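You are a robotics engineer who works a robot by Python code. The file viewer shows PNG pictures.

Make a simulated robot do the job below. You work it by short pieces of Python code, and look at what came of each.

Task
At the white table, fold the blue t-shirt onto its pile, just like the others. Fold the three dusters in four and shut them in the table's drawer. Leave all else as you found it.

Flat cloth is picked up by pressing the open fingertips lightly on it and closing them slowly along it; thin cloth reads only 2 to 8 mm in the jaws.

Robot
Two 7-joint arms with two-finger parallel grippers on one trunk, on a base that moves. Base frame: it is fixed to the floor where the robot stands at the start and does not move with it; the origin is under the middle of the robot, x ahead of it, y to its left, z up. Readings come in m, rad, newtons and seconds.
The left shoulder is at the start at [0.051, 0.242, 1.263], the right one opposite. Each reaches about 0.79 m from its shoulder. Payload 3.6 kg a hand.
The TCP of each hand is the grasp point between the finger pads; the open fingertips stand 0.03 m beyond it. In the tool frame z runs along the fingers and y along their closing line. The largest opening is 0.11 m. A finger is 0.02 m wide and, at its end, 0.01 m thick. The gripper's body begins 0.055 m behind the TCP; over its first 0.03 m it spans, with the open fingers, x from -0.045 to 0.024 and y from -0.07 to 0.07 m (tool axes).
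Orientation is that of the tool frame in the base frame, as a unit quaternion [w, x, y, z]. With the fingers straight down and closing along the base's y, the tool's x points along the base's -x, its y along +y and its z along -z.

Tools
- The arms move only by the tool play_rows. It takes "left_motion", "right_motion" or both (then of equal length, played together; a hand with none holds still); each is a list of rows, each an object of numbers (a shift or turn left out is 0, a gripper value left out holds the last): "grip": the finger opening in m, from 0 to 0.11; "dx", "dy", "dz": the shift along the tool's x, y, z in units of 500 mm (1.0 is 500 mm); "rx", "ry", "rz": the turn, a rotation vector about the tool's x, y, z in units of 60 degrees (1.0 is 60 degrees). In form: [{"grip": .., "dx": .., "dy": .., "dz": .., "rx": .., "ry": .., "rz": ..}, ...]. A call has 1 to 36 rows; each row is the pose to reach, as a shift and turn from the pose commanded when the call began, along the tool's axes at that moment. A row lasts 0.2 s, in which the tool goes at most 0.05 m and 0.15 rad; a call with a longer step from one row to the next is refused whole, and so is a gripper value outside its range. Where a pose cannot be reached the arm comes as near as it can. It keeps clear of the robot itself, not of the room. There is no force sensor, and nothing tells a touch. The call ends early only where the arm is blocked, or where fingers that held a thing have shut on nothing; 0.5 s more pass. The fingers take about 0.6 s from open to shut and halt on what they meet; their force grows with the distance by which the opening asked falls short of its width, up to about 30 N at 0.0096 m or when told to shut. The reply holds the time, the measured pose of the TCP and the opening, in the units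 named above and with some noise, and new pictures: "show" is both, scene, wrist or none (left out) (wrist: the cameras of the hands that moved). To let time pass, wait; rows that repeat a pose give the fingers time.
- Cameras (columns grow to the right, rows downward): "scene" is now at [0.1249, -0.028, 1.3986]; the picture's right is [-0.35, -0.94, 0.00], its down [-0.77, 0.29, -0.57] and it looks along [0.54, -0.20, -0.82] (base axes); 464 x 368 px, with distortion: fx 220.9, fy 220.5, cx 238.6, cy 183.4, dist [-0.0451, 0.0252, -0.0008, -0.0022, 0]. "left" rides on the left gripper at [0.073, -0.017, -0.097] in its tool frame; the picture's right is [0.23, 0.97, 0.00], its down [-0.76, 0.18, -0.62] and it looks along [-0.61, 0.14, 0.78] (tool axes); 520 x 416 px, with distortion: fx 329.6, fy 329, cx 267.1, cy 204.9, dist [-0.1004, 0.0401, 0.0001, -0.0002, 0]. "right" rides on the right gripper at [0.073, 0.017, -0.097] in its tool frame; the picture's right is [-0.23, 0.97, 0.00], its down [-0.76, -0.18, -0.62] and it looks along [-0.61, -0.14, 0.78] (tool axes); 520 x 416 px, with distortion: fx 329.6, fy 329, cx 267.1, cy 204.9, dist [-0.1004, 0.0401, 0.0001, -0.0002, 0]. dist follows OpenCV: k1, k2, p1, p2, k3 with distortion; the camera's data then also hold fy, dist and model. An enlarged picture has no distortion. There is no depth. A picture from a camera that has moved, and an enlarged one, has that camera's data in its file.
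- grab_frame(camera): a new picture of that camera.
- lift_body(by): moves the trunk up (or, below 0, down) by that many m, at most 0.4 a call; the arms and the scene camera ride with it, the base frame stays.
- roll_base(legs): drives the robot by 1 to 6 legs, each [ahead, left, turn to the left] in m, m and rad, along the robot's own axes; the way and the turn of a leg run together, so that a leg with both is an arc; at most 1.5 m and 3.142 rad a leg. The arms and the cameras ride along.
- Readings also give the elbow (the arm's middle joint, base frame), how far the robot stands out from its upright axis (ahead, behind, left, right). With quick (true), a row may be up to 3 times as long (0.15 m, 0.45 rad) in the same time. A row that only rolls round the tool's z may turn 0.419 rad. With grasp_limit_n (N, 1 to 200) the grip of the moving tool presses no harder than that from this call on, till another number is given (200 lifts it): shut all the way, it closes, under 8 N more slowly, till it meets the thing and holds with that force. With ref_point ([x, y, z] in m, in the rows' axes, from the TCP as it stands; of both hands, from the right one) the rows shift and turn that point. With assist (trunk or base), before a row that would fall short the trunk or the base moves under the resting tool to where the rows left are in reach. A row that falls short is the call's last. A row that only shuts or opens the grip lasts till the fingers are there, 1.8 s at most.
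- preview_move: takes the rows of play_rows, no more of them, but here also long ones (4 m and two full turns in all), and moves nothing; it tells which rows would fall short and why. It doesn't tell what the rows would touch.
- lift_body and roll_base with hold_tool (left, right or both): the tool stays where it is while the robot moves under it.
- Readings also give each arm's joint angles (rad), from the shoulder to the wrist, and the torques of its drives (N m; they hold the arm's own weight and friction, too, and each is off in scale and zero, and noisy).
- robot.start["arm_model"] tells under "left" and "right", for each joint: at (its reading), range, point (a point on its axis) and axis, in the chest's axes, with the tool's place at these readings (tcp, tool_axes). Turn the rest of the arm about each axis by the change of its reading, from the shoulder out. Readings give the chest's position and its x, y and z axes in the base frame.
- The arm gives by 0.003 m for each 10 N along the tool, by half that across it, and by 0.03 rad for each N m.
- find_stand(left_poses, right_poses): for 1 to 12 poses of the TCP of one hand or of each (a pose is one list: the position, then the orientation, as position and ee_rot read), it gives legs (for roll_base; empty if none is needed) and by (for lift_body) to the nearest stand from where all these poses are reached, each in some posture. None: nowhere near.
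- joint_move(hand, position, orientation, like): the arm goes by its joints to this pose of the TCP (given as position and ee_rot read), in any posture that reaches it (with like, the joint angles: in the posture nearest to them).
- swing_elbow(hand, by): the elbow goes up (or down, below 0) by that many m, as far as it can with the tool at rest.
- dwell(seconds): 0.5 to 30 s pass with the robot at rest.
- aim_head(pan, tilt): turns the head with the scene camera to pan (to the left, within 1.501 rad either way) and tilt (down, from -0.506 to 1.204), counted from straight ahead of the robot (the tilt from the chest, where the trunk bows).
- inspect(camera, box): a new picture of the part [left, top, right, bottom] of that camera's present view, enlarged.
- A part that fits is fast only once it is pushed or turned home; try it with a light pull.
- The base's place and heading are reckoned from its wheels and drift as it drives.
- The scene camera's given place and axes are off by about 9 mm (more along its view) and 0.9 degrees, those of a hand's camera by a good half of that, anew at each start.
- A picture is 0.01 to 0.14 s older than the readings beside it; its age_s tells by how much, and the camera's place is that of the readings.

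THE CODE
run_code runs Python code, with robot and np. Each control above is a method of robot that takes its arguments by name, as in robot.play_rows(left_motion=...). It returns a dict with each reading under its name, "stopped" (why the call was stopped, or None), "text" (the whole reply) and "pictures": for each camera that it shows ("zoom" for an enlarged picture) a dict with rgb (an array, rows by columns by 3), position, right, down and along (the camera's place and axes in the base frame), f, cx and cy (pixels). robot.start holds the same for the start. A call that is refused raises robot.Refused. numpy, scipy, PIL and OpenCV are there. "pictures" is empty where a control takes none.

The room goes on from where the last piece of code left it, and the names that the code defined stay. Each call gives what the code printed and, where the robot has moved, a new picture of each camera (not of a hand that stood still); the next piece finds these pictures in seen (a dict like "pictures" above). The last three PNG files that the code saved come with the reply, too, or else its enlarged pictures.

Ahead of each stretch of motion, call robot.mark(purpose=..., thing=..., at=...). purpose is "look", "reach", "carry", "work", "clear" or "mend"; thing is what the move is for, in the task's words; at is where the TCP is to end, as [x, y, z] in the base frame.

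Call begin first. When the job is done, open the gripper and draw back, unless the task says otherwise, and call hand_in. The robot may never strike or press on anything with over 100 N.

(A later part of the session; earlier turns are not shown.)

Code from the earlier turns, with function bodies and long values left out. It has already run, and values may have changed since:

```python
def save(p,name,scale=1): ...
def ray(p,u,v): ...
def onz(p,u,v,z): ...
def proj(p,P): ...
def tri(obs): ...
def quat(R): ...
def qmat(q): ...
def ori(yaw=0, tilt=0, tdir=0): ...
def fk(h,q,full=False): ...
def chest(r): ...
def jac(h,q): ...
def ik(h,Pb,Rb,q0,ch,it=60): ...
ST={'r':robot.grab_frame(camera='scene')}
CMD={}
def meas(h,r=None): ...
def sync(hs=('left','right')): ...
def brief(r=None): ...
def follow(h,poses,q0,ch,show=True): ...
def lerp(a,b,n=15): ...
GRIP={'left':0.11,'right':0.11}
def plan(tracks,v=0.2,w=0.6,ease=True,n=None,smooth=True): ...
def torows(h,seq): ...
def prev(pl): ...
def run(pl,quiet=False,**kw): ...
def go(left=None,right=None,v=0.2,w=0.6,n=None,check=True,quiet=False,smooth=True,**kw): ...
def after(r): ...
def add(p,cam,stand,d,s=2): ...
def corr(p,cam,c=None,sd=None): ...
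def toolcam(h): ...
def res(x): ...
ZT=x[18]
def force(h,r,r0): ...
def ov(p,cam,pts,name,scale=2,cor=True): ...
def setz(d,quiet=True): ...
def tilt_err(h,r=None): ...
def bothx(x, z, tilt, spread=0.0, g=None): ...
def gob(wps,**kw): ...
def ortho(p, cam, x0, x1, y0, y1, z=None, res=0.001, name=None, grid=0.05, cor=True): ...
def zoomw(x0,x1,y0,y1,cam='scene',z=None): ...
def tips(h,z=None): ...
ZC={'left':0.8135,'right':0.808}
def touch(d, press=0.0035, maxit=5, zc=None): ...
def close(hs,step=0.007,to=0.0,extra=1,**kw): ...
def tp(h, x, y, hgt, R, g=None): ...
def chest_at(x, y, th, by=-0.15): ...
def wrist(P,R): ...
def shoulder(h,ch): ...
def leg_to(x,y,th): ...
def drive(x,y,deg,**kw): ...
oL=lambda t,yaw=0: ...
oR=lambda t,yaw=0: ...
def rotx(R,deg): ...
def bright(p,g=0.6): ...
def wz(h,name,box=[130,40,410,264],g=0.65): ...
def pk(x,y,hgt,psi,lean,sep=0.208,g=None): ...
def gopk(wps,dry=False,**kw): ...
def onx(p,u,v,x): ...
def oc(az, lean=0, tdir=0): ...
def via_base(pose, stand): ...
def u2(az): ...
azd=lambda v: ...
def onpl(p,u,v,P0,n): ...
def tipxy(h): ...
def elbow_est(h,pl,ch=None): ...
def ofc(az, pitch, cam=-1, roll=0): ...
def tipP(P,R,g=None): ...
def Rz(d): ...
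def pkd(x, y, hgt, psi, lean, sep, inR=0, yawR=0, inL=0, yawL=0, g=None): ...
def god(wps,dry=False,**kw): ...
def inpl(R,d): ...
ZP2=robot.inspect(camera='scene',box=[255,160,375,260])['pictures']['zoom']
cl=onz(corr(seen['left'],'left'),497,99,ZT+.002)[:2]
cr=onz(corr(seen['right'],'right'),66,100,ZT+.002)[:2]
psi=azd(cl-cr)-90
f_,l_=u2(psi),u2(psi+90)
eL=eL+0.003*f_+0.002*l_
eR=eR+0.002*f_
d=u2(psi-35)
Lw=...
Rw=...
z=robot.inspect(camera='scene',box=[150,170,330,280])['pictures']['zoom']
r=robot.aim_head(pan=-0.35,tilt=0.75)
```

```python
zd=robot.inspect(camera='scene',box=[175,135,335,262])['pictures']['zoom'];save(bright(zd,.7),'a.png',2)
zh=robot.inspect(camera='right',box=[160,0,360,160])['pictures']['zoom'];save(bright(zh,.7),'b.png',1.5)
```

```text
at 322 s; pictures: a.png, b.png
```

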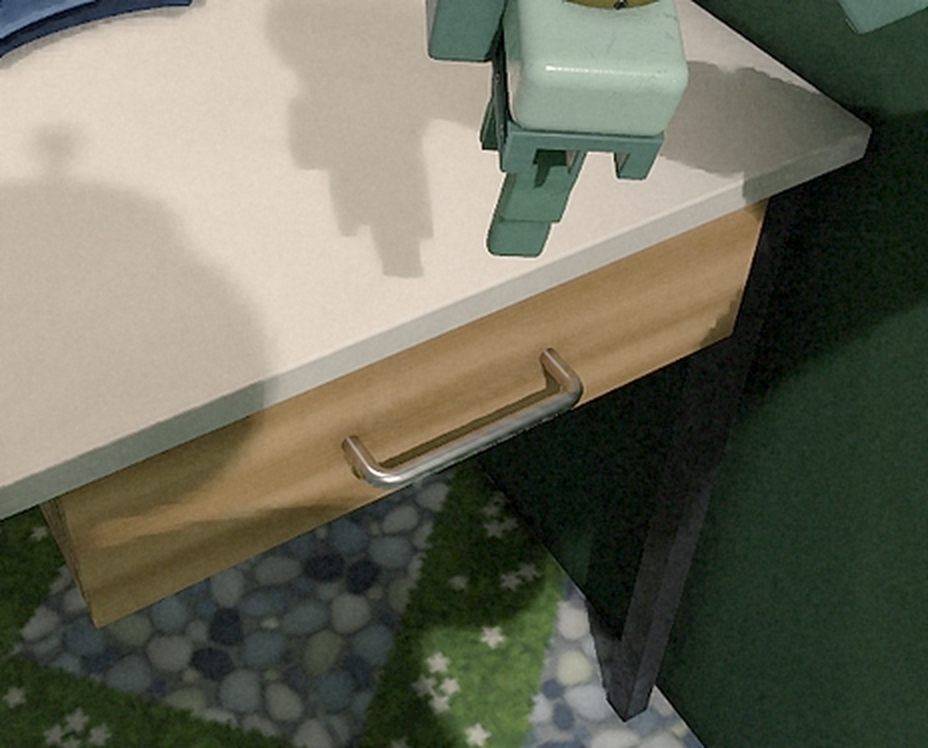

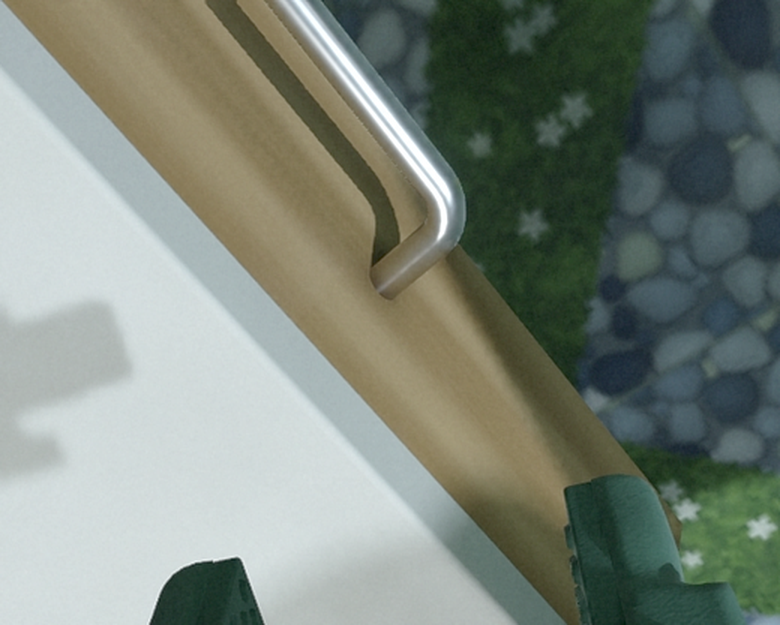

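```python
D1=corr(zd,'scene');H=corr(zh,'right');D2=corr(ZP2,'scene')
pl_,e=tri([(D1,351/2,443/2),(H,384/1.5,284/1.5)]);print('postL',pl_,e)
print('postL b',tri([(D1,351/2,443/2),(D2,408/2,658/2)]),'postR b',tri([(D1,549/2,355/2),(D2,665/2,494/2)]))
cl_,e=tri([(D1,380/2,479/2),(H,447/1.5,215/1.5)]);print('bendL',cl_,e)
print('edge',onz(D1,0,488/2,ZT),onz(D1,871/2,129/2,ZT),onz(H,100/1.5,178/1.5,ZT),onz(H,450/1.5,550/1.5,ZT))
print('bendR',onz(D1,574/2,392/2,cl_[2]),'postR',onz(D1,549/2,355/2,pl_[2]))
n=np.r_[u2(-1.8),0]
print('front corners',onpl(D1,101/2,629/2,pl_,n),onpl(D1,731/2,335/2,pl_,n),onpl(D1,769/2,198/2,pl_,n))
```

```text
postL [ 0.5474 -0.3326  0.6887] [array([-0.1, -0.1]), array([ 0.3, -0.4])]
postL b (array([ 0.5497, -0.3336,  0.6843]), [array([-0.4,  0.7]), array([ 0.6, -1. ])]) postR b (array([ 0.545 , -0.476 ,  0.6829]), [array([-0.3,  0.7]), array([ 0.6, -0.9])])
bendL [ 0.5177 -0.3343  0.6859] [array([0.1, 0.1]), array([-0.1,  0.2])]
edge [ 0.55   -0.1397  0.778 ] [ 0.5271 -0.7087  0.778 ] [ 0.5379 -0.4093  0.778 ] [ 0.5424 -0.2783  0.778 ]
bendR [ 0.5111 -0.4692  0.6859] postR [ 0.5416 -0.4733  0.6887]
front corners [ 0.5526 -0.1672  0.6234] [ 0.5377 -0.6399  0.618 ] [ 0.5377 -0.6405  0.7439]
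at 322 s; pictures: none, as the robot has not moved
```

```python
bar=np.array([0.5115,-0.403,0.686]);TY=-2.2;Rh=oc(TY-90,60,TY);d=Rh[:,2]
Tg=bar-0.015*d
Rw=[([0.415,-0.39,0.82],oc(-100,42,-8),0.036),(Tg-0.04*d,Rh,0.036)]
pl=plan({'right':Rw});print(min(elbow_est('right',pl)))
robot.mark(purpose='reach',thing="the table's drawer",at=list(Tg))
r=go(right=Rw,v=0.16,show='both')
ov(bright(r['pictures']['right']),'right',[bar+[0,y,0] for y in (-0.05,-0.025,0,0.025,0.05)]+[pl_],'a.png',1.5);
```

```text
-0.572
t 324.2 stopped None base [-0.0456, -0.0281, -0.21] chest [0.0286, -0.0417, 1.1165] bow 12.6 out [0.62, 0.32, 0.57, 0.54]
  left [0.5046, 0.1446, 1.0116] w 0.0502 q [ 1.51  1.   -0.96  2.08  2.12 -2.25  0.2 ] elb [0.33, 0.398, 1.0769] err [ 0.2  0.4 -0.2]
  right [0.4642, -0.4003, 0.7138] w 0.0358 q [ 0.72  0.87 -1.13  1.69 -0.09 -0.68  0.  ] elb [0.066, -0.5229, 0.924] err [0.3 0.9 0.3]
at 324 s; pictures: scene, right, a.png
```

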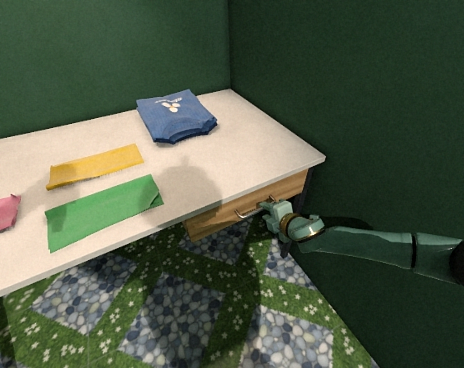

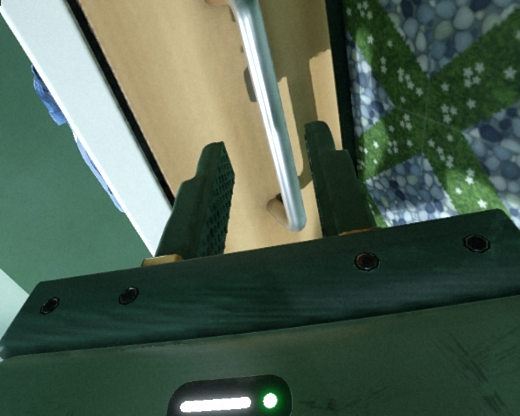

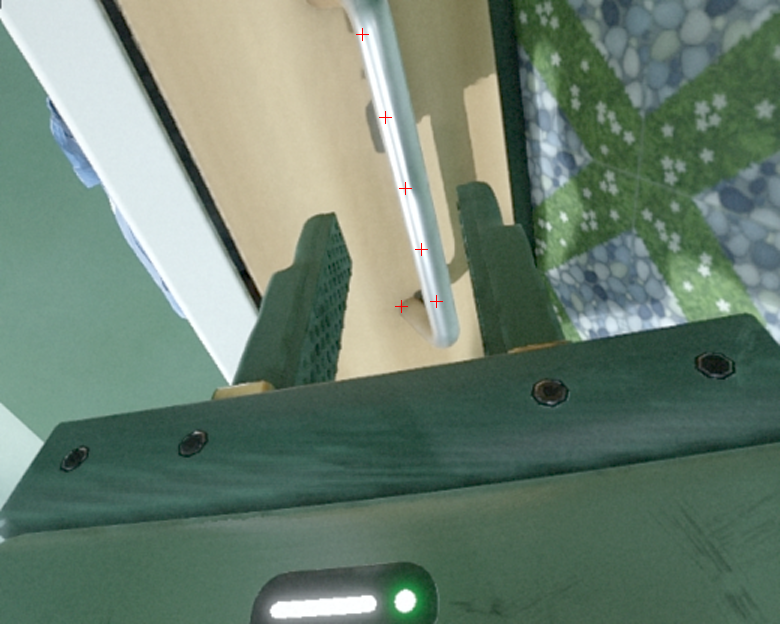

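```python
Tg=Tg+Rh[:,1]*0.001
r=go(right=[(Tg,Rh,0.03)],v=0.08,quiet=True)
r=close(['right'],step=0.012);r0=r
out=-np.r_[u2(TY),0]
robot.mark(purpose='work',thing="the table's drawer",at=list(Tg+out*0.2))
r=go(right=[(Tg+out*0.05,)],v=0.06);print(force('right',r,r0))
if not r['stopped'] and r['right_width']>0.006 and np.linalg.norm(meas('right')[0]-CMD['right'][0])<0.008:
    pl=plan({'right':[(Tg+out*0.21,)]});print(min(elbow_est('right',pl)))
    r=go(right=[(Tg+out*0.21,)],v=0.1);print(force('right',r,r0))
```

```text
t 327.4 stopped None base [-0.0456, -0.0281, -0.21] chest [0.0288, -0.0418, 1.1164] bow 12.6 out [0.65, 0.32, 0.57, 0.51]
  left [0.5047, 0.1445, 1.0116] w 0.0502 q [ 1.51  1.   -0.96  2.08  2.12 -2.25  0.2 ] elb [0.329, 0.3981, 1.0769] err [ 0.3  0.3 -0.2]
  right [0.4967, -0.4016, 0.6907] w 0.0117 q [ 0.77  0.76 -1.15  1.49 -0.13 -0.58 -0.03] elb [0.0919, -0.5019, 0.91] err [-1.3  0.9 -1.9]
t 329.1 stopped None base [-0.0456, -0.0281, -0.21] chest [0.0297, -0.0422, 1.1162] bow 12.7 out [0.61, 0.32, 0.57, 0.54]
  left [0.5059, 0.1442, 1.0108] w 0.0502 q [ 1.51  1.   -0.96  2.08  2.12 -2.25  0.2 ] elb [0.33, 0.398, 1.077] err [ 1.5  0.  -1. ]
  right [0.4528, -0.4002, 0.6911] w 0.0117 q [ 0.66  0.85 -1.12  1.66 -0.2  -0.66  0.06] elb [0.0571, -0.517, 0.913] err [ 4.7  0.4 -1.5]
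[-16.9  -0.3   2.7]
-0.571
t 331.7 stopped None base [-0.0456, -0.0281, -0.21] chest [0.0295, -0.042, 1.1161] bow 12.7 out [0.55, 0.32, 0.57, 0.58]
  left [0.5056, 0.1443, 1.011] w 0.0502 q [ 1.51  1.   -0.96  2.08  2.12 -2.25  0.2 ] elb [0.33, 0.398, 1.077] err [ 1.2  0.1 -0.8]
  right [0.2935, -0.3949, 0.6926] w 0.0117 q [ 0.18  1.12 -0.99  2.04 -0.59 -0.83  0.43] elb [-0.05, -0.548, 0.9518] err [ 5.3 -0.5 -0. ]
[-41.2  -3.5  13.7]
at 332 s; pictures: scene, right
```

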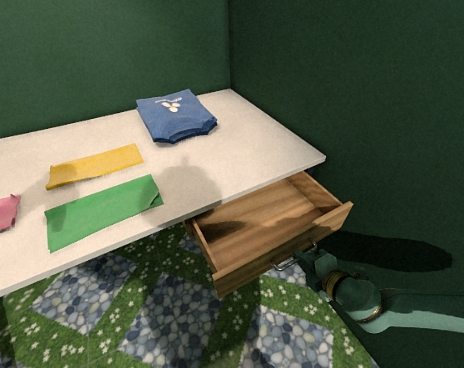

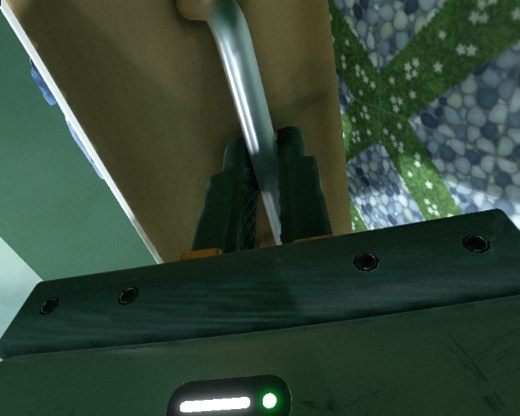

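```python
for dd in (0.228,0.246,0.264):
    r=go(right=[(Tg+out*dd,)],v=0.05,quiet=True)
    e=(meas('right')[0]-CMD['right'][0])[0];print(dd,e,r['right_width'])
    if r['stopped'] or e>0.009: break
brief()
zd=robot.inspect(camera='scene',box=[175,150,385,318])['pictures']['zoom'];save(bright(zd,.7),'a.png',2)
```

```text
0.228 0.005612382459896814 0.0117
0.246 0.0056991149552880205 0.0117
0.264 0.005885847450679188 0.0117
t 335.0 stopped None base [-0.0456, -0.0281, -0.21] chest [0.0294, -0.042, 1.1161] bow 12.7 out [0.55, 0.32, 0.57, 0.6]
  left [0.5055, 0.1443, 1.0111] w 0.0502 q [ 1.51  1.   -0.96  2.08  2.12 -2.25  0.2 ] elb [0.3302, 0.398, 1.077] err [ 1.1  0.1 -0.7]
  right [0.2401, -0.3933, 0.6933] w 0.0117 q [ 0.01  1.19 -0.98  2.1  -0.75 -0.92  0.6 ] elb [-0.074, -0.5541, 0.973] err [ 5.9 -1.   0.7]
at 335 s; pictures: scene, right, a.png
```

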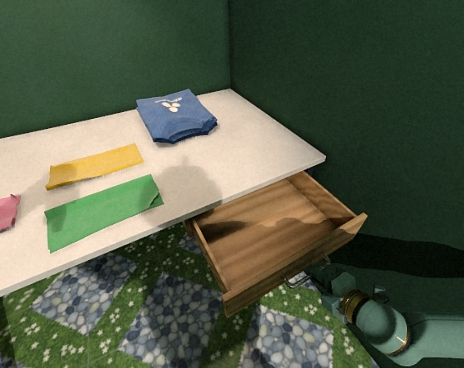

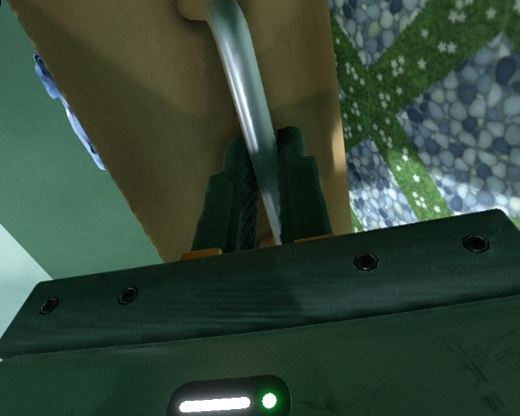

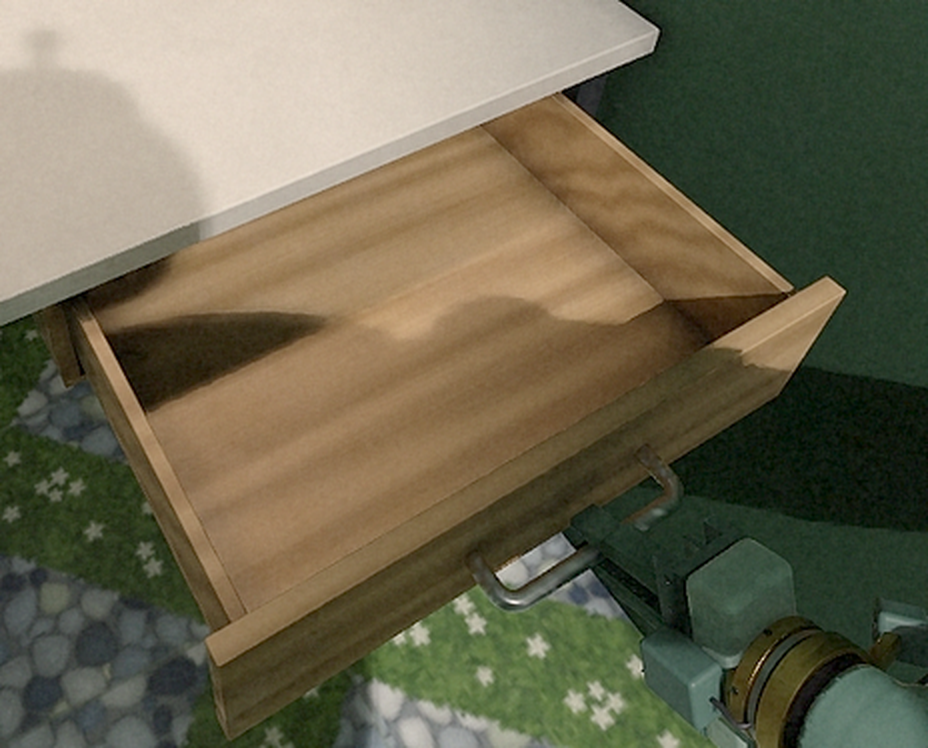

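```python
D1=corr(zd,'scene');P=meas('right')[0];pf=np.array([0.546-0.258,-0.393,0.69]);n=np.r_[u2(TY),0]
print('front top L/R',onpl(D1,220/2,666/2,pf,n),onpl(D1,845/2,293/2,pf,n))
for zz_ in (0.725,0.735,0.745): print(zz_,'side L',onz(D1,247/2,611/2,zz_),onz(D1,93/2,309/2,zz_),'side R',onz(D1,783/2,294/2,zz_),onz(D1,553/2,95/2,zz_),'front inner',onz(D1,208/2,640/2,zz_+.012))
for zz_ in (0.625,0.635,0.645): print(zz_,'floor R',onz(D1,482/2,125/2,zz_),onz(D1,707/2,344/2,zz_),'floor L',onz(D1,215/2,535/2,zz_),onz(D1,147/2,413/2,zz_))
robot.mark(purpose='clear',thing="the table's drawer",at=[0.3,-0.3,0.95])
r=go(right=[(P,Rh,0.0)],v=0.05,quiet=True)
r=run({'right':[(P,Rh,0.02),(P,Rh,0.036)]},quiet=True)
Rw=[(P-0.04*d+[0,0,0.005],Rh,0.04),([0.205,-0.37,0.83],oc(-110,42,-5),0.05),([0.40,-0.12,0.96],oc(-175,8,0),0.06)]
pl=plan({'right':Rw});print(min(elbow_est('right',pl)),prev(pl))
```

```text
front top L/R [ 0.2971 -0.1562  0.7553] [ 0.2791 -0.6237  0.7512]
0.725 side L [ 0.3228 -0.1855  0.725 ] [ 0.5541 -0.1962  0.725 ] side R [ 0.3086 -0.613   0.725 ] [ 0.553  -0.6268  0.725 ] front inner [ 0.3169 -0.159   0.737 ]
0.735 side L [ 0.3194 -0.1839  0.735 ] [ 0.5464 -0.1945  0.735 ] side R [ 0.3055 -0.6035  0.735 ] [ 0.5453 -0.6171  0.735 ] front inner [ 0.3136 -0.1579  0.747 ]
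0.745 side L [ 0.316  -0.1823  0.745 ] [ 0.5388 -0.1927  0.745 ] side R [ 0.3024 -0.594   0.745 ] [ 0.5377 -0.6073  0.745 ] front inner [ 0.3103 -0.1568  0.757 ]
0.625 floor R [ 0.6328 -0.6331  0.625 ] [ 0.3392 -0.6151  0.625 ] floor L [ 0.4108 -0.208   0.625 ] [ 0.5197 -0.2097  0.625 ]
0.635 floor R [ 0.6251 -0.6248  0.635 ] [ 0.3361 -0.6071  0.635 ] floor L [ 0.4066 -0.2063  0.635 ] [ 0.5138 -0.208   0.635 ]
0.645 floor R [ 0.6174 -0.6164  0.645 ] [ 0.333 -0.599  0.645] floor L [ 0.4024 -0.2047  0.645 ] [ 0.5079 -0.2062  0.645 ]
-0.596 right hand would fall short: row 4, 5, 6, 7, 8, 9, 10, 11, 12, 13, 14, 15, 16, 17, 18 (row 4: joint 4 at its end (1 is at the shoulder); short by 0.004 m and 0.017 rad; another posture of the arm reaches the last pose; with assist the robot looks for a place from which the rows are in reach)
at 336 s; pictures: scene, right
```

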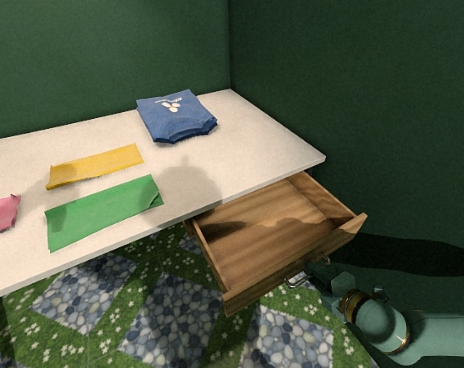

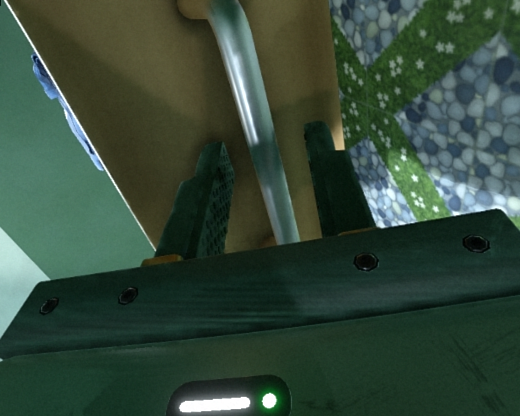

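```python
Rw=[(P-0.035*d+[0,-0.003,0.003],Rh,0.038),([0.225,-0.44,0.79],oc(-105,32,-5),0.045),([0.34,-0.42,0.87],oc(-140,8,0),0.05),([0.46,-0.17,0.93],oc(-185,0,0),0.06)]
pl=plan({'right':Rw});print(min(elbow_est('right',pl)),prev(pl))
Lw=[(CMD['left'][0]+[-0.05,0.12,0.0],)]
r=go(right=Rw,v=0.17,w=0.6)
robot.mark(purpose='reach',thing='the green duster',at=[0.69,0.02,0.81])
r=drive(0.15,0.07,-3)
r=robot.aim_head(pan=-0.25,tilt=0.8);ST['r']=r
```

```text
-0.596 every row is in reach
t 341.5 stopped None base [-0.0456, -0.0281, -0.21] chest [0.0286, -0.0417, 1.1168] bow 12.6 out [0.58, 0.32, 0.57, 0.36]
  left [0.5048, 0.1445, 1.0114] w 0.0502 q [ 1.51  1.   -0.96  2.08  2.12 -2.24  0.2 ] elb [0.3291, 0.3978, 1.0769] err [ 0.4  0.3 -0.4]
  right [0.4607, -0.1696, 0.9305] w 0.0587 q [ 1.59  0.24 -1.28  1.52  2.18 -2.26  1.92] elb [0.2851, -0.393, 1.0609] err [0.7 0.4 0.5]
t 344.5 stopped None base [0.1491, 0.0737, -0.054] chest [0.2285, 0.0701, 1.1168] bow 12.6 out [0.58, 0.31, 0.57, 0.36]
  left [0.6705, 0.3274, 1.0112] w 0.0502 q [ 1.51  1.   -0.95  2.08  2.12 -2.24  0.2 ] elb [0.458, 0.5501, 1.0769] err [0. 0. 0.]
  right [0.6744, 0.0102, 0.9299] w 0.0587 q [ 1.59  0.25 -1.28  1.52  2.17 -2.26  1.92] elb [0.5361, -0.2379, 1.0599] err [0. 0. 0.]
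at 346 s; pictures: scene, right, left
```

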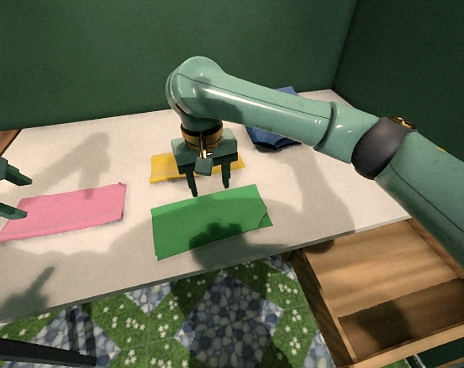

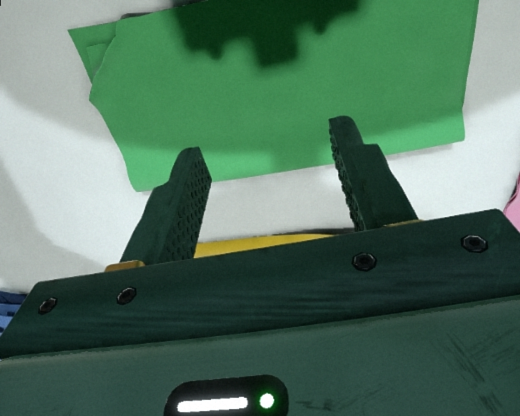

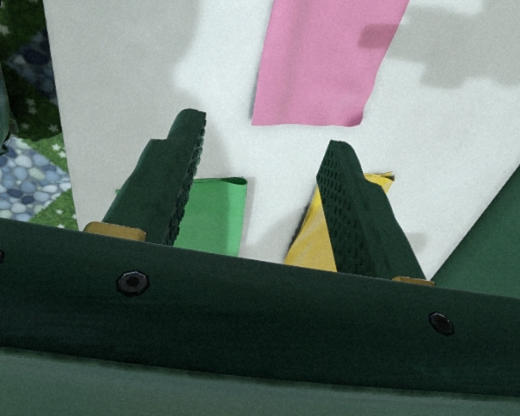

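```python
z=robot.inspect(camera='scene',box=[140,165,290,275])['pictures']['zoom']
a=ortho(bright(z,.8),'scene',0.58,0.82,-0.17,0.21,z=ZT+.003,res=0.0005,grid=0.02);b=ortho(seen['right'],'right',0.58,0.82,-0.17,0.21,z=ZT+.003,res=0.0005,grid=0.02)
save(np.vstack([a,b]),'a.png')
```

```text
at 346 s; pictures: a.png
```

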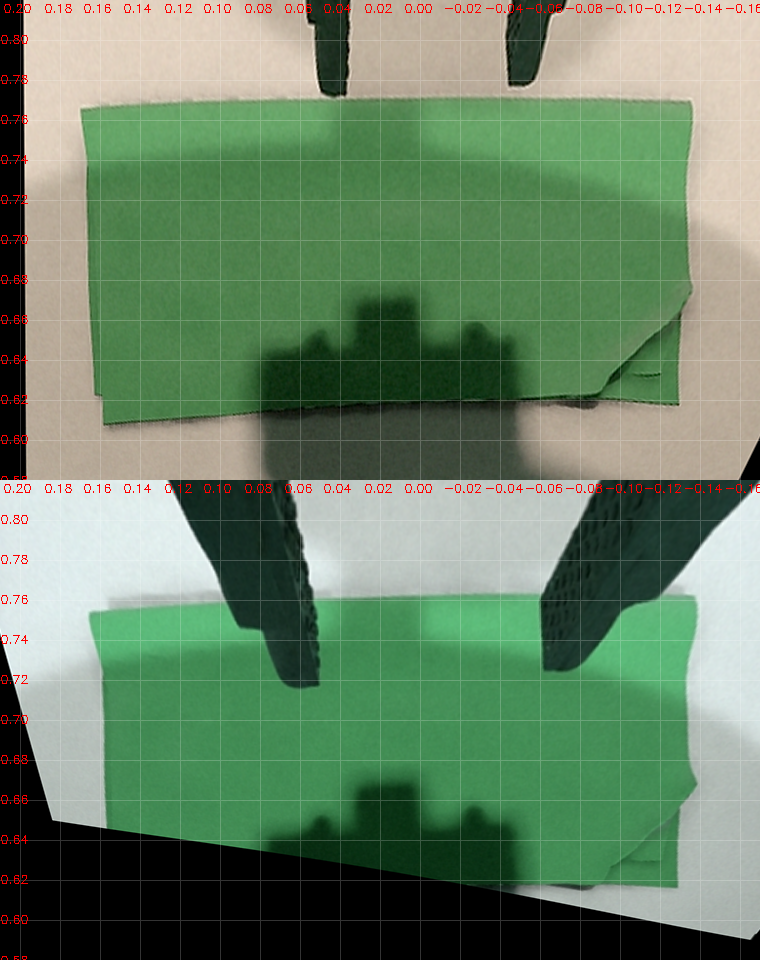

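```python
g=np.array([0.69,0.012])
robot.mark(purpose='reach',thing='the green duster',at=[*g,0.81])
r=go(right=[tp('right',*g,0.012,oc(181),0.06)],v=0.14,quiet=True)
touch({'right':None},press=0.0045,zc={'right':0.8082})
robot.mark(purpose='work',thing='the green duster',at=[*g,0.81])
r=close(['right'],step=0.007)
wz('right','b.png',[90,0,430,272],0.8)
z=robot.inspect(camera='scene',box=[140,165,290,275])['pictures']['zoom'];save(bright(z,.7),'c.png',2)
```

```text
touch {'right': (0.8071, np.float64(0.0034))}
t 361.5 stopped None base [0.1489, 0.0736, -0.056] chest [0.2276, 0.0697, 1.1167] bow 12.6 out [0.6, 0.31, 0.57, 0.34]
  left [0.6694, 0.3273, 1.0118] w 0.0502 q [ 1.51  1.   -0.96  2.08  2.12 -2.24  0.2 ] elb [0.4579, 0.5501, 1.0769] err [-1.1 -0.1  0.6]
  right [0.6899, 0.0117, 0.8072] w 0.009 q [ 1.32  0.18 -1.24  1.35  1.77 -2.07  1.69] elb [0.5151, -0.2169, 0.9801] err [-0.1 -0.3  3.5]
at 362 s; pictures: scene, right, b.png, c.png
```

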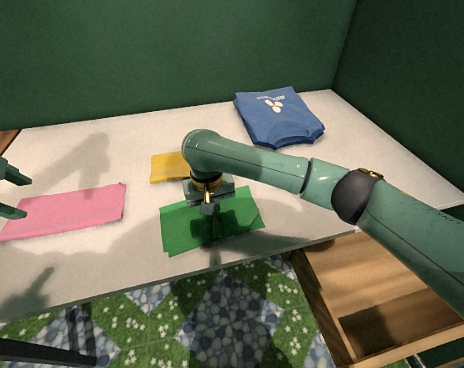

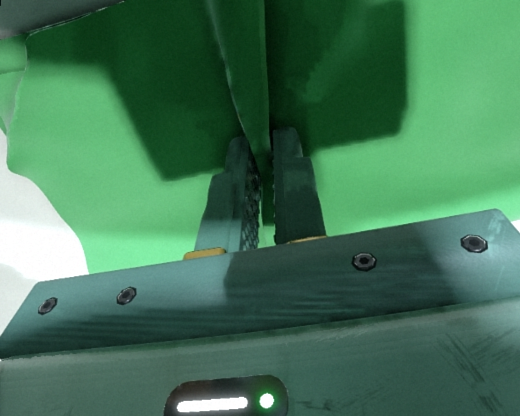

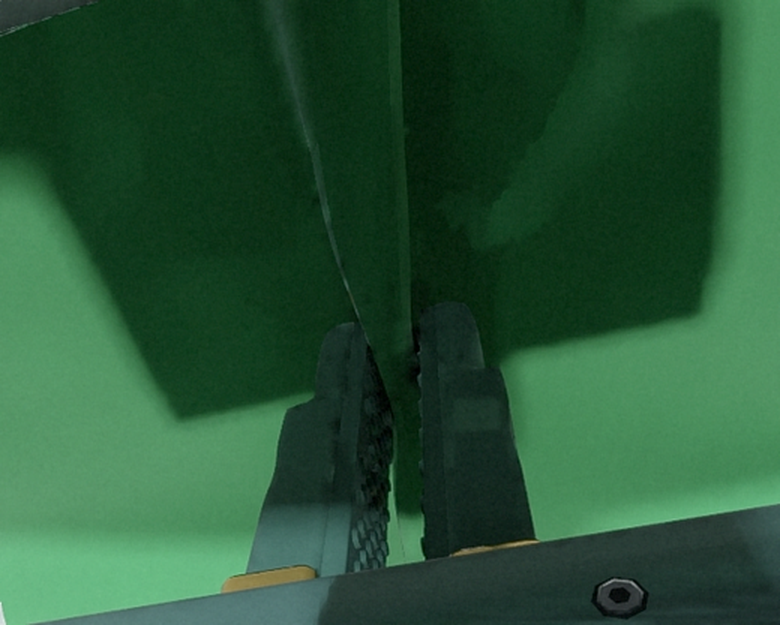

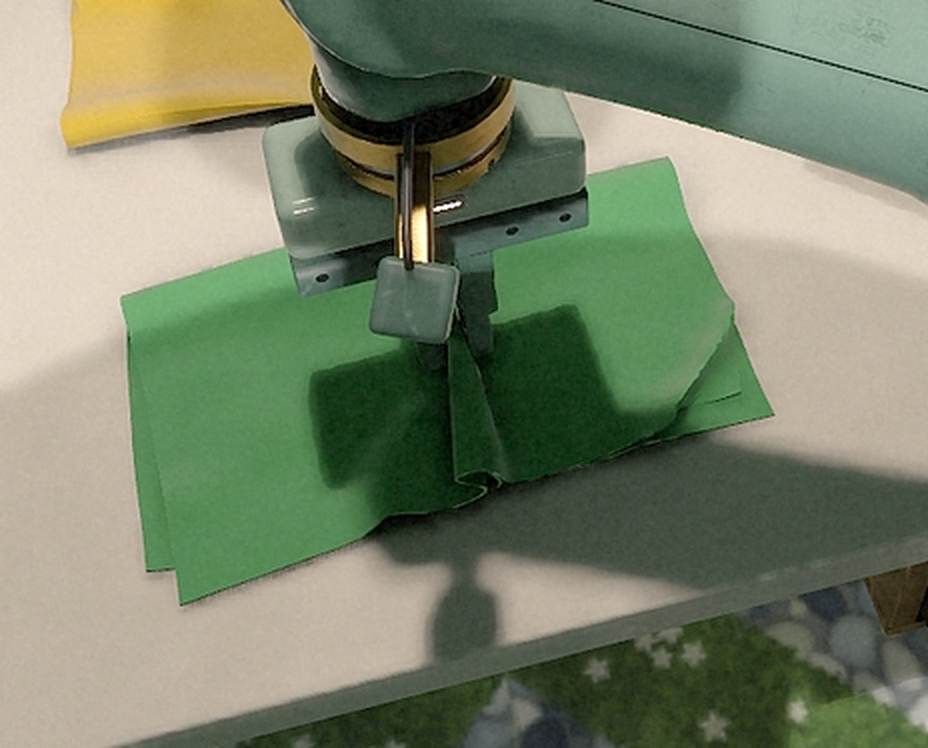

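```python
robot.mark(purpose='work',thing='the green duster',at=[*g,0.87])
r=go(right=[tp('right',*g,0.05,oc(181))],v=0.07)
z=robot.inspect(camera='scene',box=[150,165,280,265])['pictures']['zoom'];save(bright(z,.6),'c.png',2)
```

```text
t 363.0 stopped None base [0.1489, 0.0736, -0.056] chest [0.2282, 0.0698, 1.1166] bow 12.6 out [0.6, 0.31, 0.57, 0.35]
  left [0.6699, 0.3275, 1.0115] w 0.0502 q [ 1.51  1.   -0.96  2.08  2.12 -2.25  0.2 ] elb [0.4579, 0.5501, 1.0769] err [-0.6  0.1  0.3]
  right [0.6897, 0.0119, 0.8579] w 0.0076 q [ 1.43  0.2  -1.25  1.4   1.94 -2.16  1.79] elb [0.5261, -0.224, 1.012] err [-0.3 -0.1 -0.1]
at 363 s; pictures: scene, right, c.png
```

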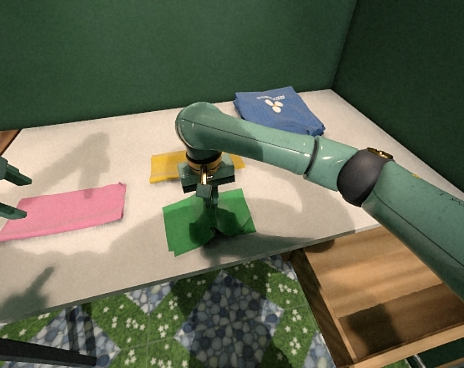

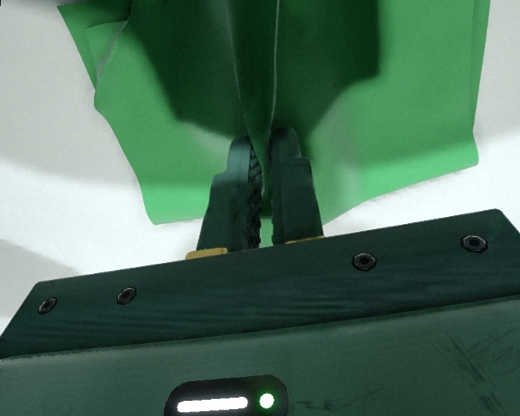

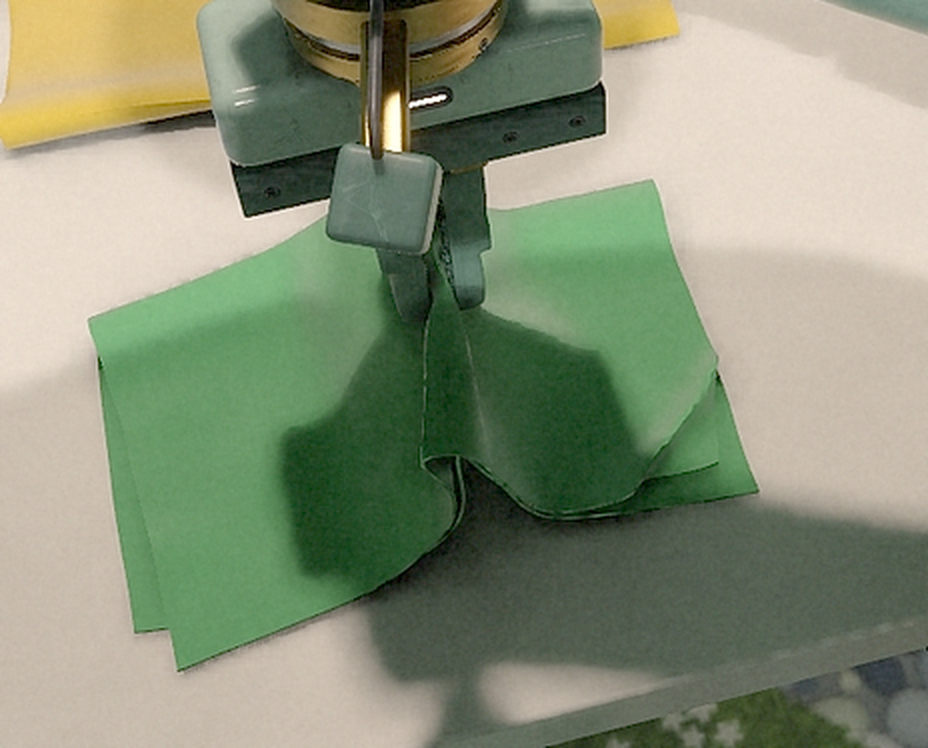

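```python
robot.mark(purpose='carry',thing='the green duster',at=[0.6,-0.15,0.99])
r=go(right=[tp('right',*g,0.15,oc(181)),tp('right',0.66,-0.04,0.185,oc(181)),tp('right',0.60,-0.16,0.185,oc(180))],v=0.1)
z=robot.inspect(camera='scene',box=[200,100,400,290])['pictures']['zoom'];save(bright(z,.6),'c.png',2)
zl=robot.inspect(camera='left',box=[150,100,370,276])['pictures']['zoom'];save(bright(zl,.6),'a.png',1.3)
```

```text
t 367.0 stopped None base [0.1489, 0.0736, -0.054] chest [0.2281, 0.0695, 1.1166] bow 12.6 out [0.55, 0.31, 0.57, 0.52]
  left [0.6699, 0.3273, 1.0114] w 0.0502 q [ 1.51  1.   -0.96  2.08  2.12 -2.24  0.2 ] elb [0.4579, 0.5501, 1.0769] err [-0.6 -0.1  0.2]
  right [0.5995, -0.1607, 0.993] w 0.0076 q [ 1.72  0.83 -1.25  2.    2.51 -2.33  1.98] elb [0.453, -0.3971, 1.106] err [-0.5 -0.7 -0. ]
at 367 s; pictures: scene, right, c.png, a.png
```

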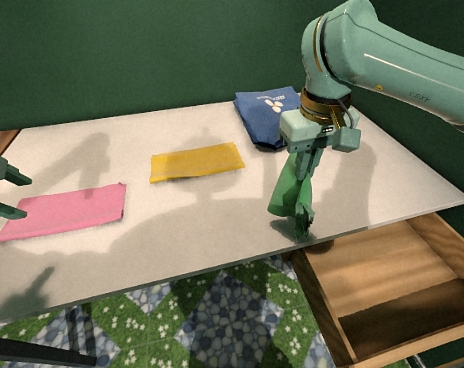

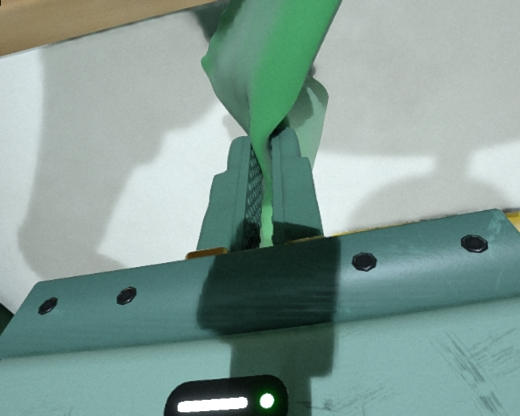

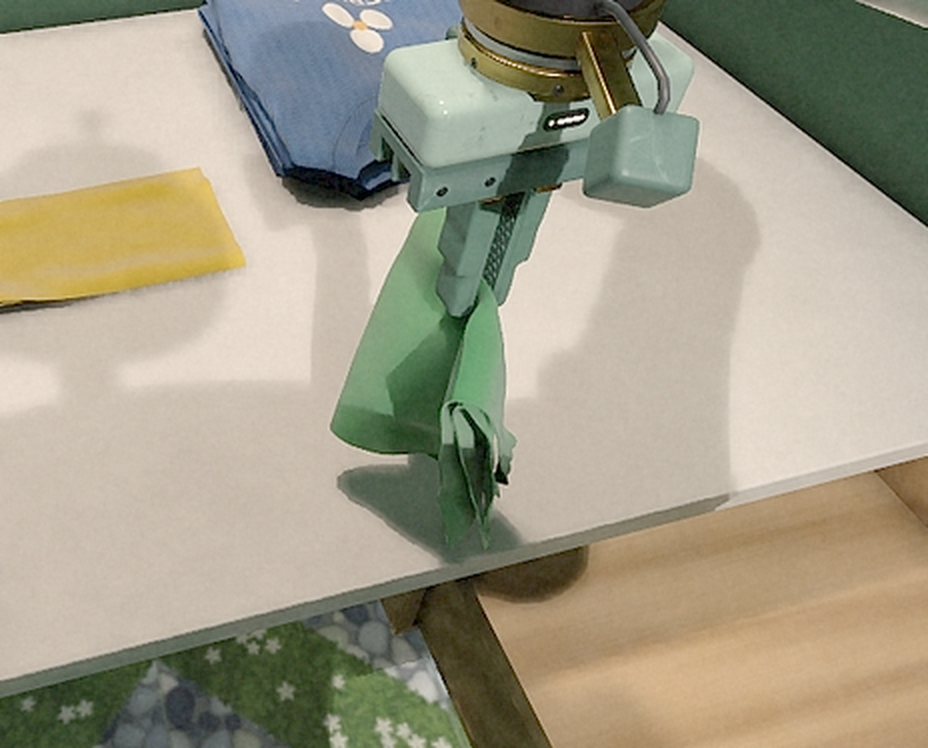

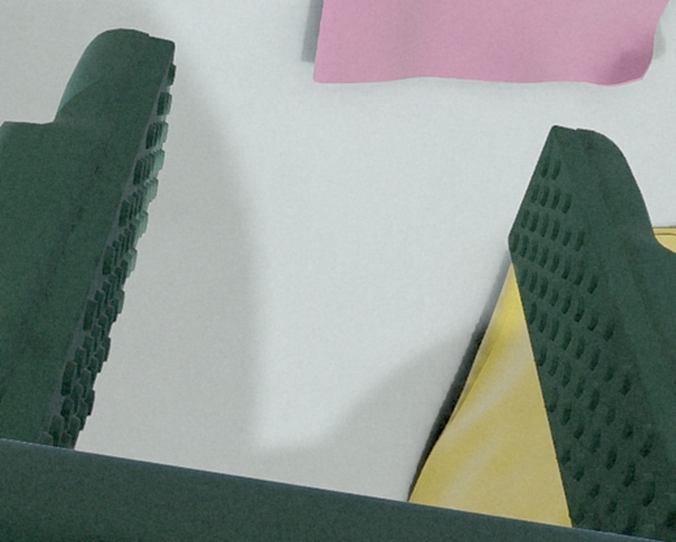

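```python
brief()
ps=robot.grab_frame(camera='scene')['pictures']['scene']
save(ps,'s.png',2)
pr=robot.grab_frame(camera='right')['pictures']['right']
save(pr,'r.png',2)
pl=robot.grab_frame(camera='left')['pictures']['left']
save(pl,'l.png',2)
```

```text
t 367.0 stopped None base [0.1489, 0.0736, -0.054] chest [0.2281, 0.0695, 1.1166] bow 12.6 out [0.55, 0.31, 0.57, 0.52]
  left [0.6699, 0.3273, 1.0114] w 0.0502 q [ 1.51  1.   -0.96  2.08  2.12 -2.24  0.2 ] elb [0.4579, 0.5501, 1.0769] err [-0.6 -0.1  0.2]
  right [0.5995, -0.1607, 0.993] w 0.0076 q [ 1.72  0.83 -1.25  2.    2.51 -2.33  1.98] elb [0.453, -0.3971, 1.106] err [-0.5 -0.7 -0. ]
at 368 s; pictures: s.png, r.png, l.png
```

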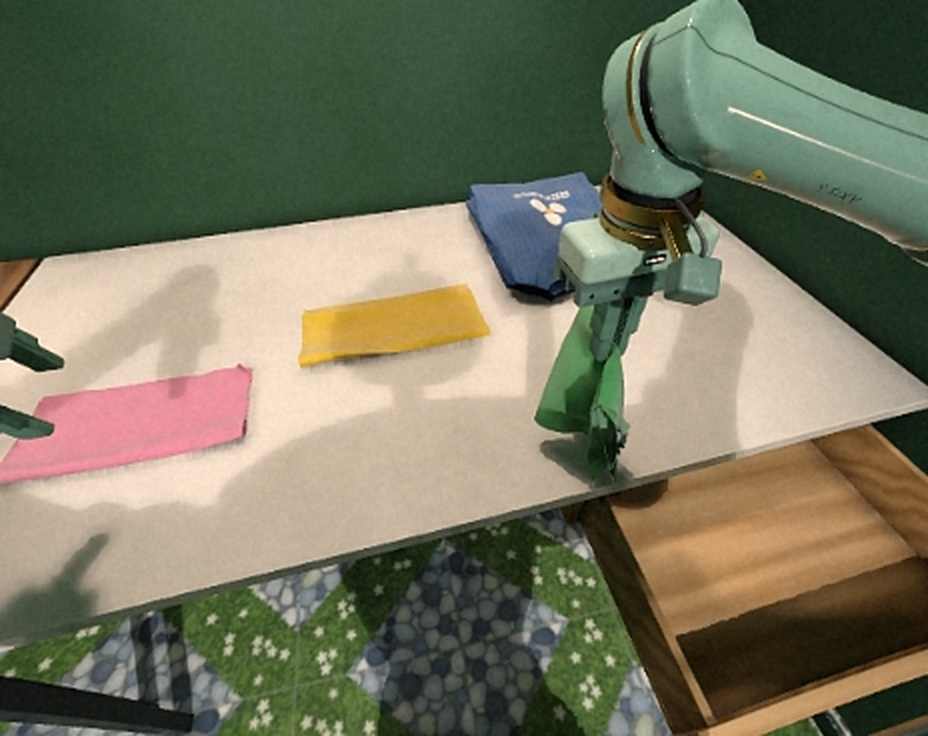

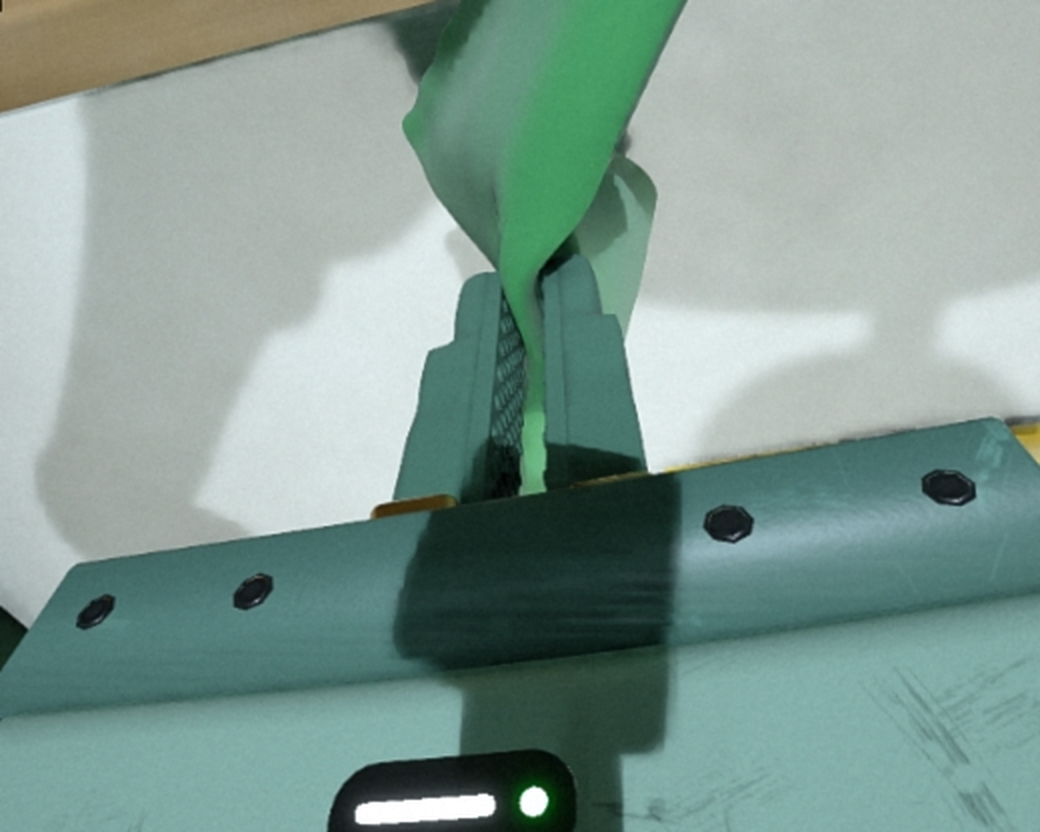

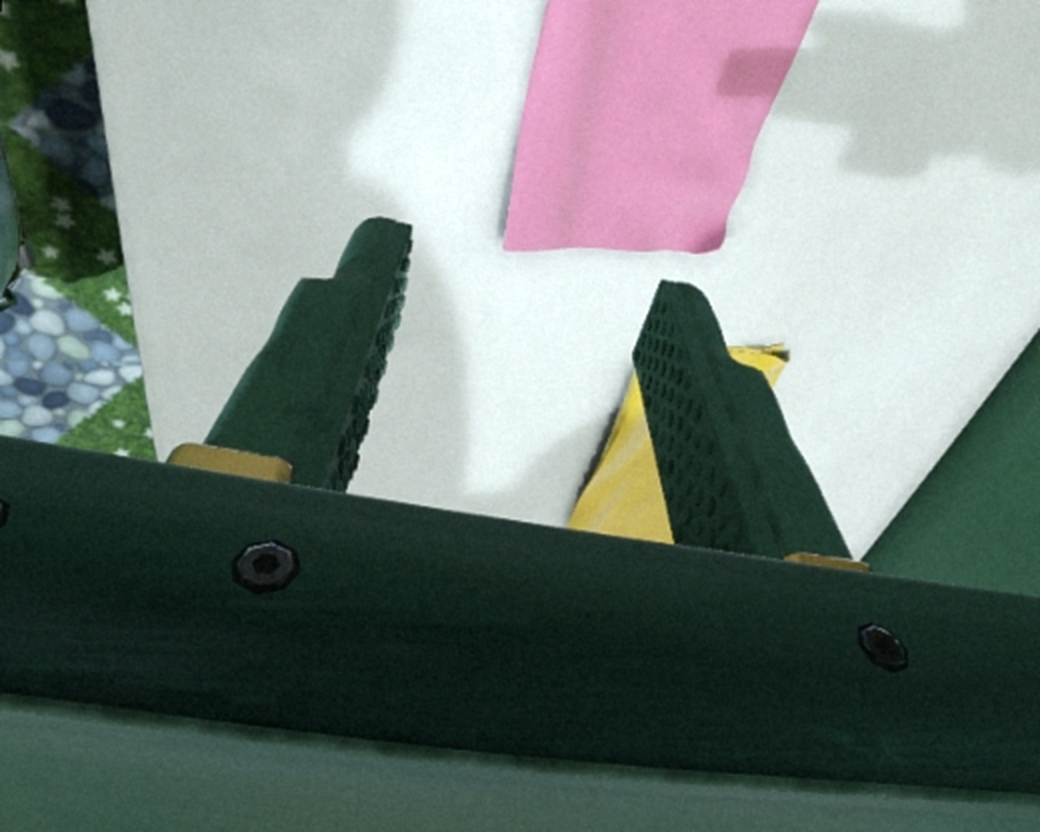

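```python
z=robot.inspect(camera='scene',box=[245,130,385,250])['pictures']['zoom'];save(bright(z,0.7),'z1.png',2)
z2=robot.inspect(camera='scene',box=[280,200,464,368])['pictures']['zoom'];save(bright(z2,0.7),'z2.png',2)
print(z['rgb'].shape, z2['rgb'].shape)
print(ZC, CMD['right'], GRIP)
```

```text
(374, 464, 3) (374, 464, 3)
{'left': 0.8135, 'right': 0.808} (array([ 0.6  , -0.16 ,  0.993]), array([[-1., -0.,  0.],
       [-0.,  1.,  0.],
       [-0.,  0., -1.]])) {'left': np.float64(0.05), 'right': np.float64(0.0)}
at 368 s; pictures: z1.png, z2.png
```

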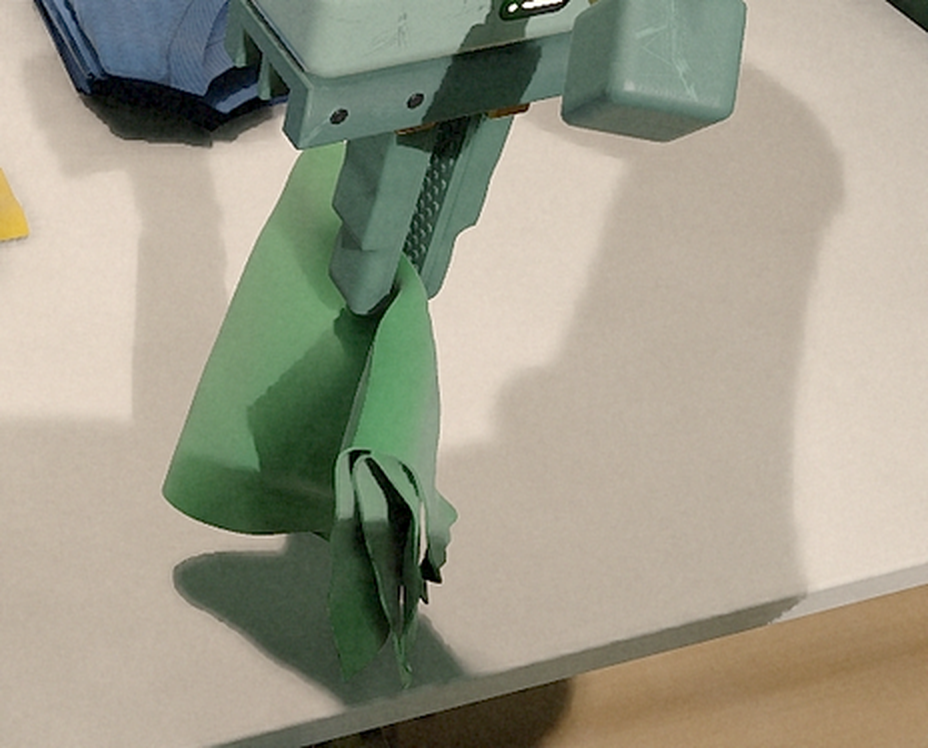

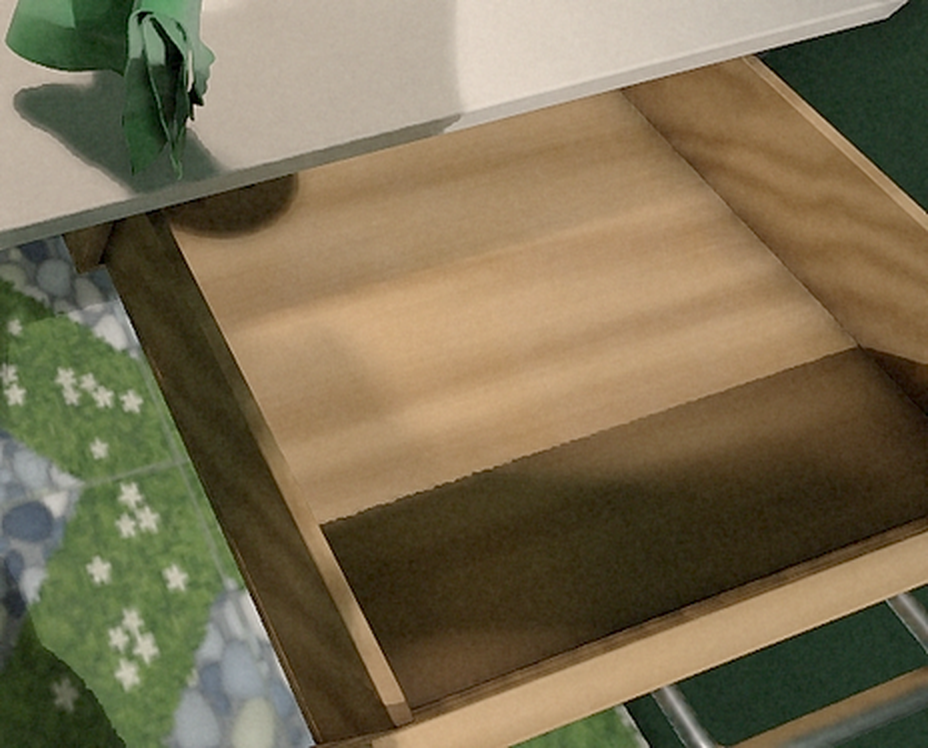

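```python
for j in robot.start['arm_model']['right']['joints'] if isinstance(robot.start['arm_model']['right'],dict) and 'joints' in robot.start['arm_model']['right'] else []: print(j['range'])
HF=0.637-0.778
Rd=oc(180+TY)
def xd(y): return 0.44+0.038*(y+0.39)
path=[tp('right',0.505,-0.265,0.18,oc(179),0),tp('right',0.458,-0.31,0.14,Rd,0),tp('right',xd(-0.285),-0.285,0.03,Rd,0)]
pl=plan({'right':path},v=0.15)
print(prev(pl));print(elbow_est('right',pl))
path2=path+[tp('right',xd(-0.28),-0.28,HF+0.125,Rd,0),tp('right',xd(-0.34),-0.34,HF+0.075,Rd,0),tp('right',xd(-0.42),-0.42,HF+0.03,Rd,0),tp('right',xd(-0.525),-0.525,HF+0.012,Rd,0)]
pl=plan({'right':path2},v=0.15)
print(prev(pl));print(elbow_est('right',pl))
```

```text
every row is in reach
[np.float64(-0.409), np.float64(-0.424), np.float64(-0.44), np.float64(-0.454), np.float64(-0.466), np.float64(-0.475), np.float64(-0.482), np.float64(-0.486), np.float64(-0.486), np.float64(-0.486), np.float64(-0.486), np.float64(-0.486), np.float64(-0.486), np.float64(-0.486)]
every row is in reach
[np.float64(-0.41), np.float64(-0.425), np.float64(-0.443), np.float64(-0.458), np.float64(-0.47), np.float64(-0.478), np.float64(-0.485), np.float64(-0.486), np.float64(-0.486), np.float64(-0.486), np.float64(-0.486), np.float64(-0.486), np.float64(-0.485), np.float64(-0.483), np.float64(-0.484), np.float64(-0.485), np.float64(-0.485), np.float64(-0.485), np.float64(-0.485), np.float64(-0.485), np.float64(-0.485), np.float64(-0.485), np.float64(-0.485), np.float64(-0.485)]
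at 368 s; pictures: scene
```

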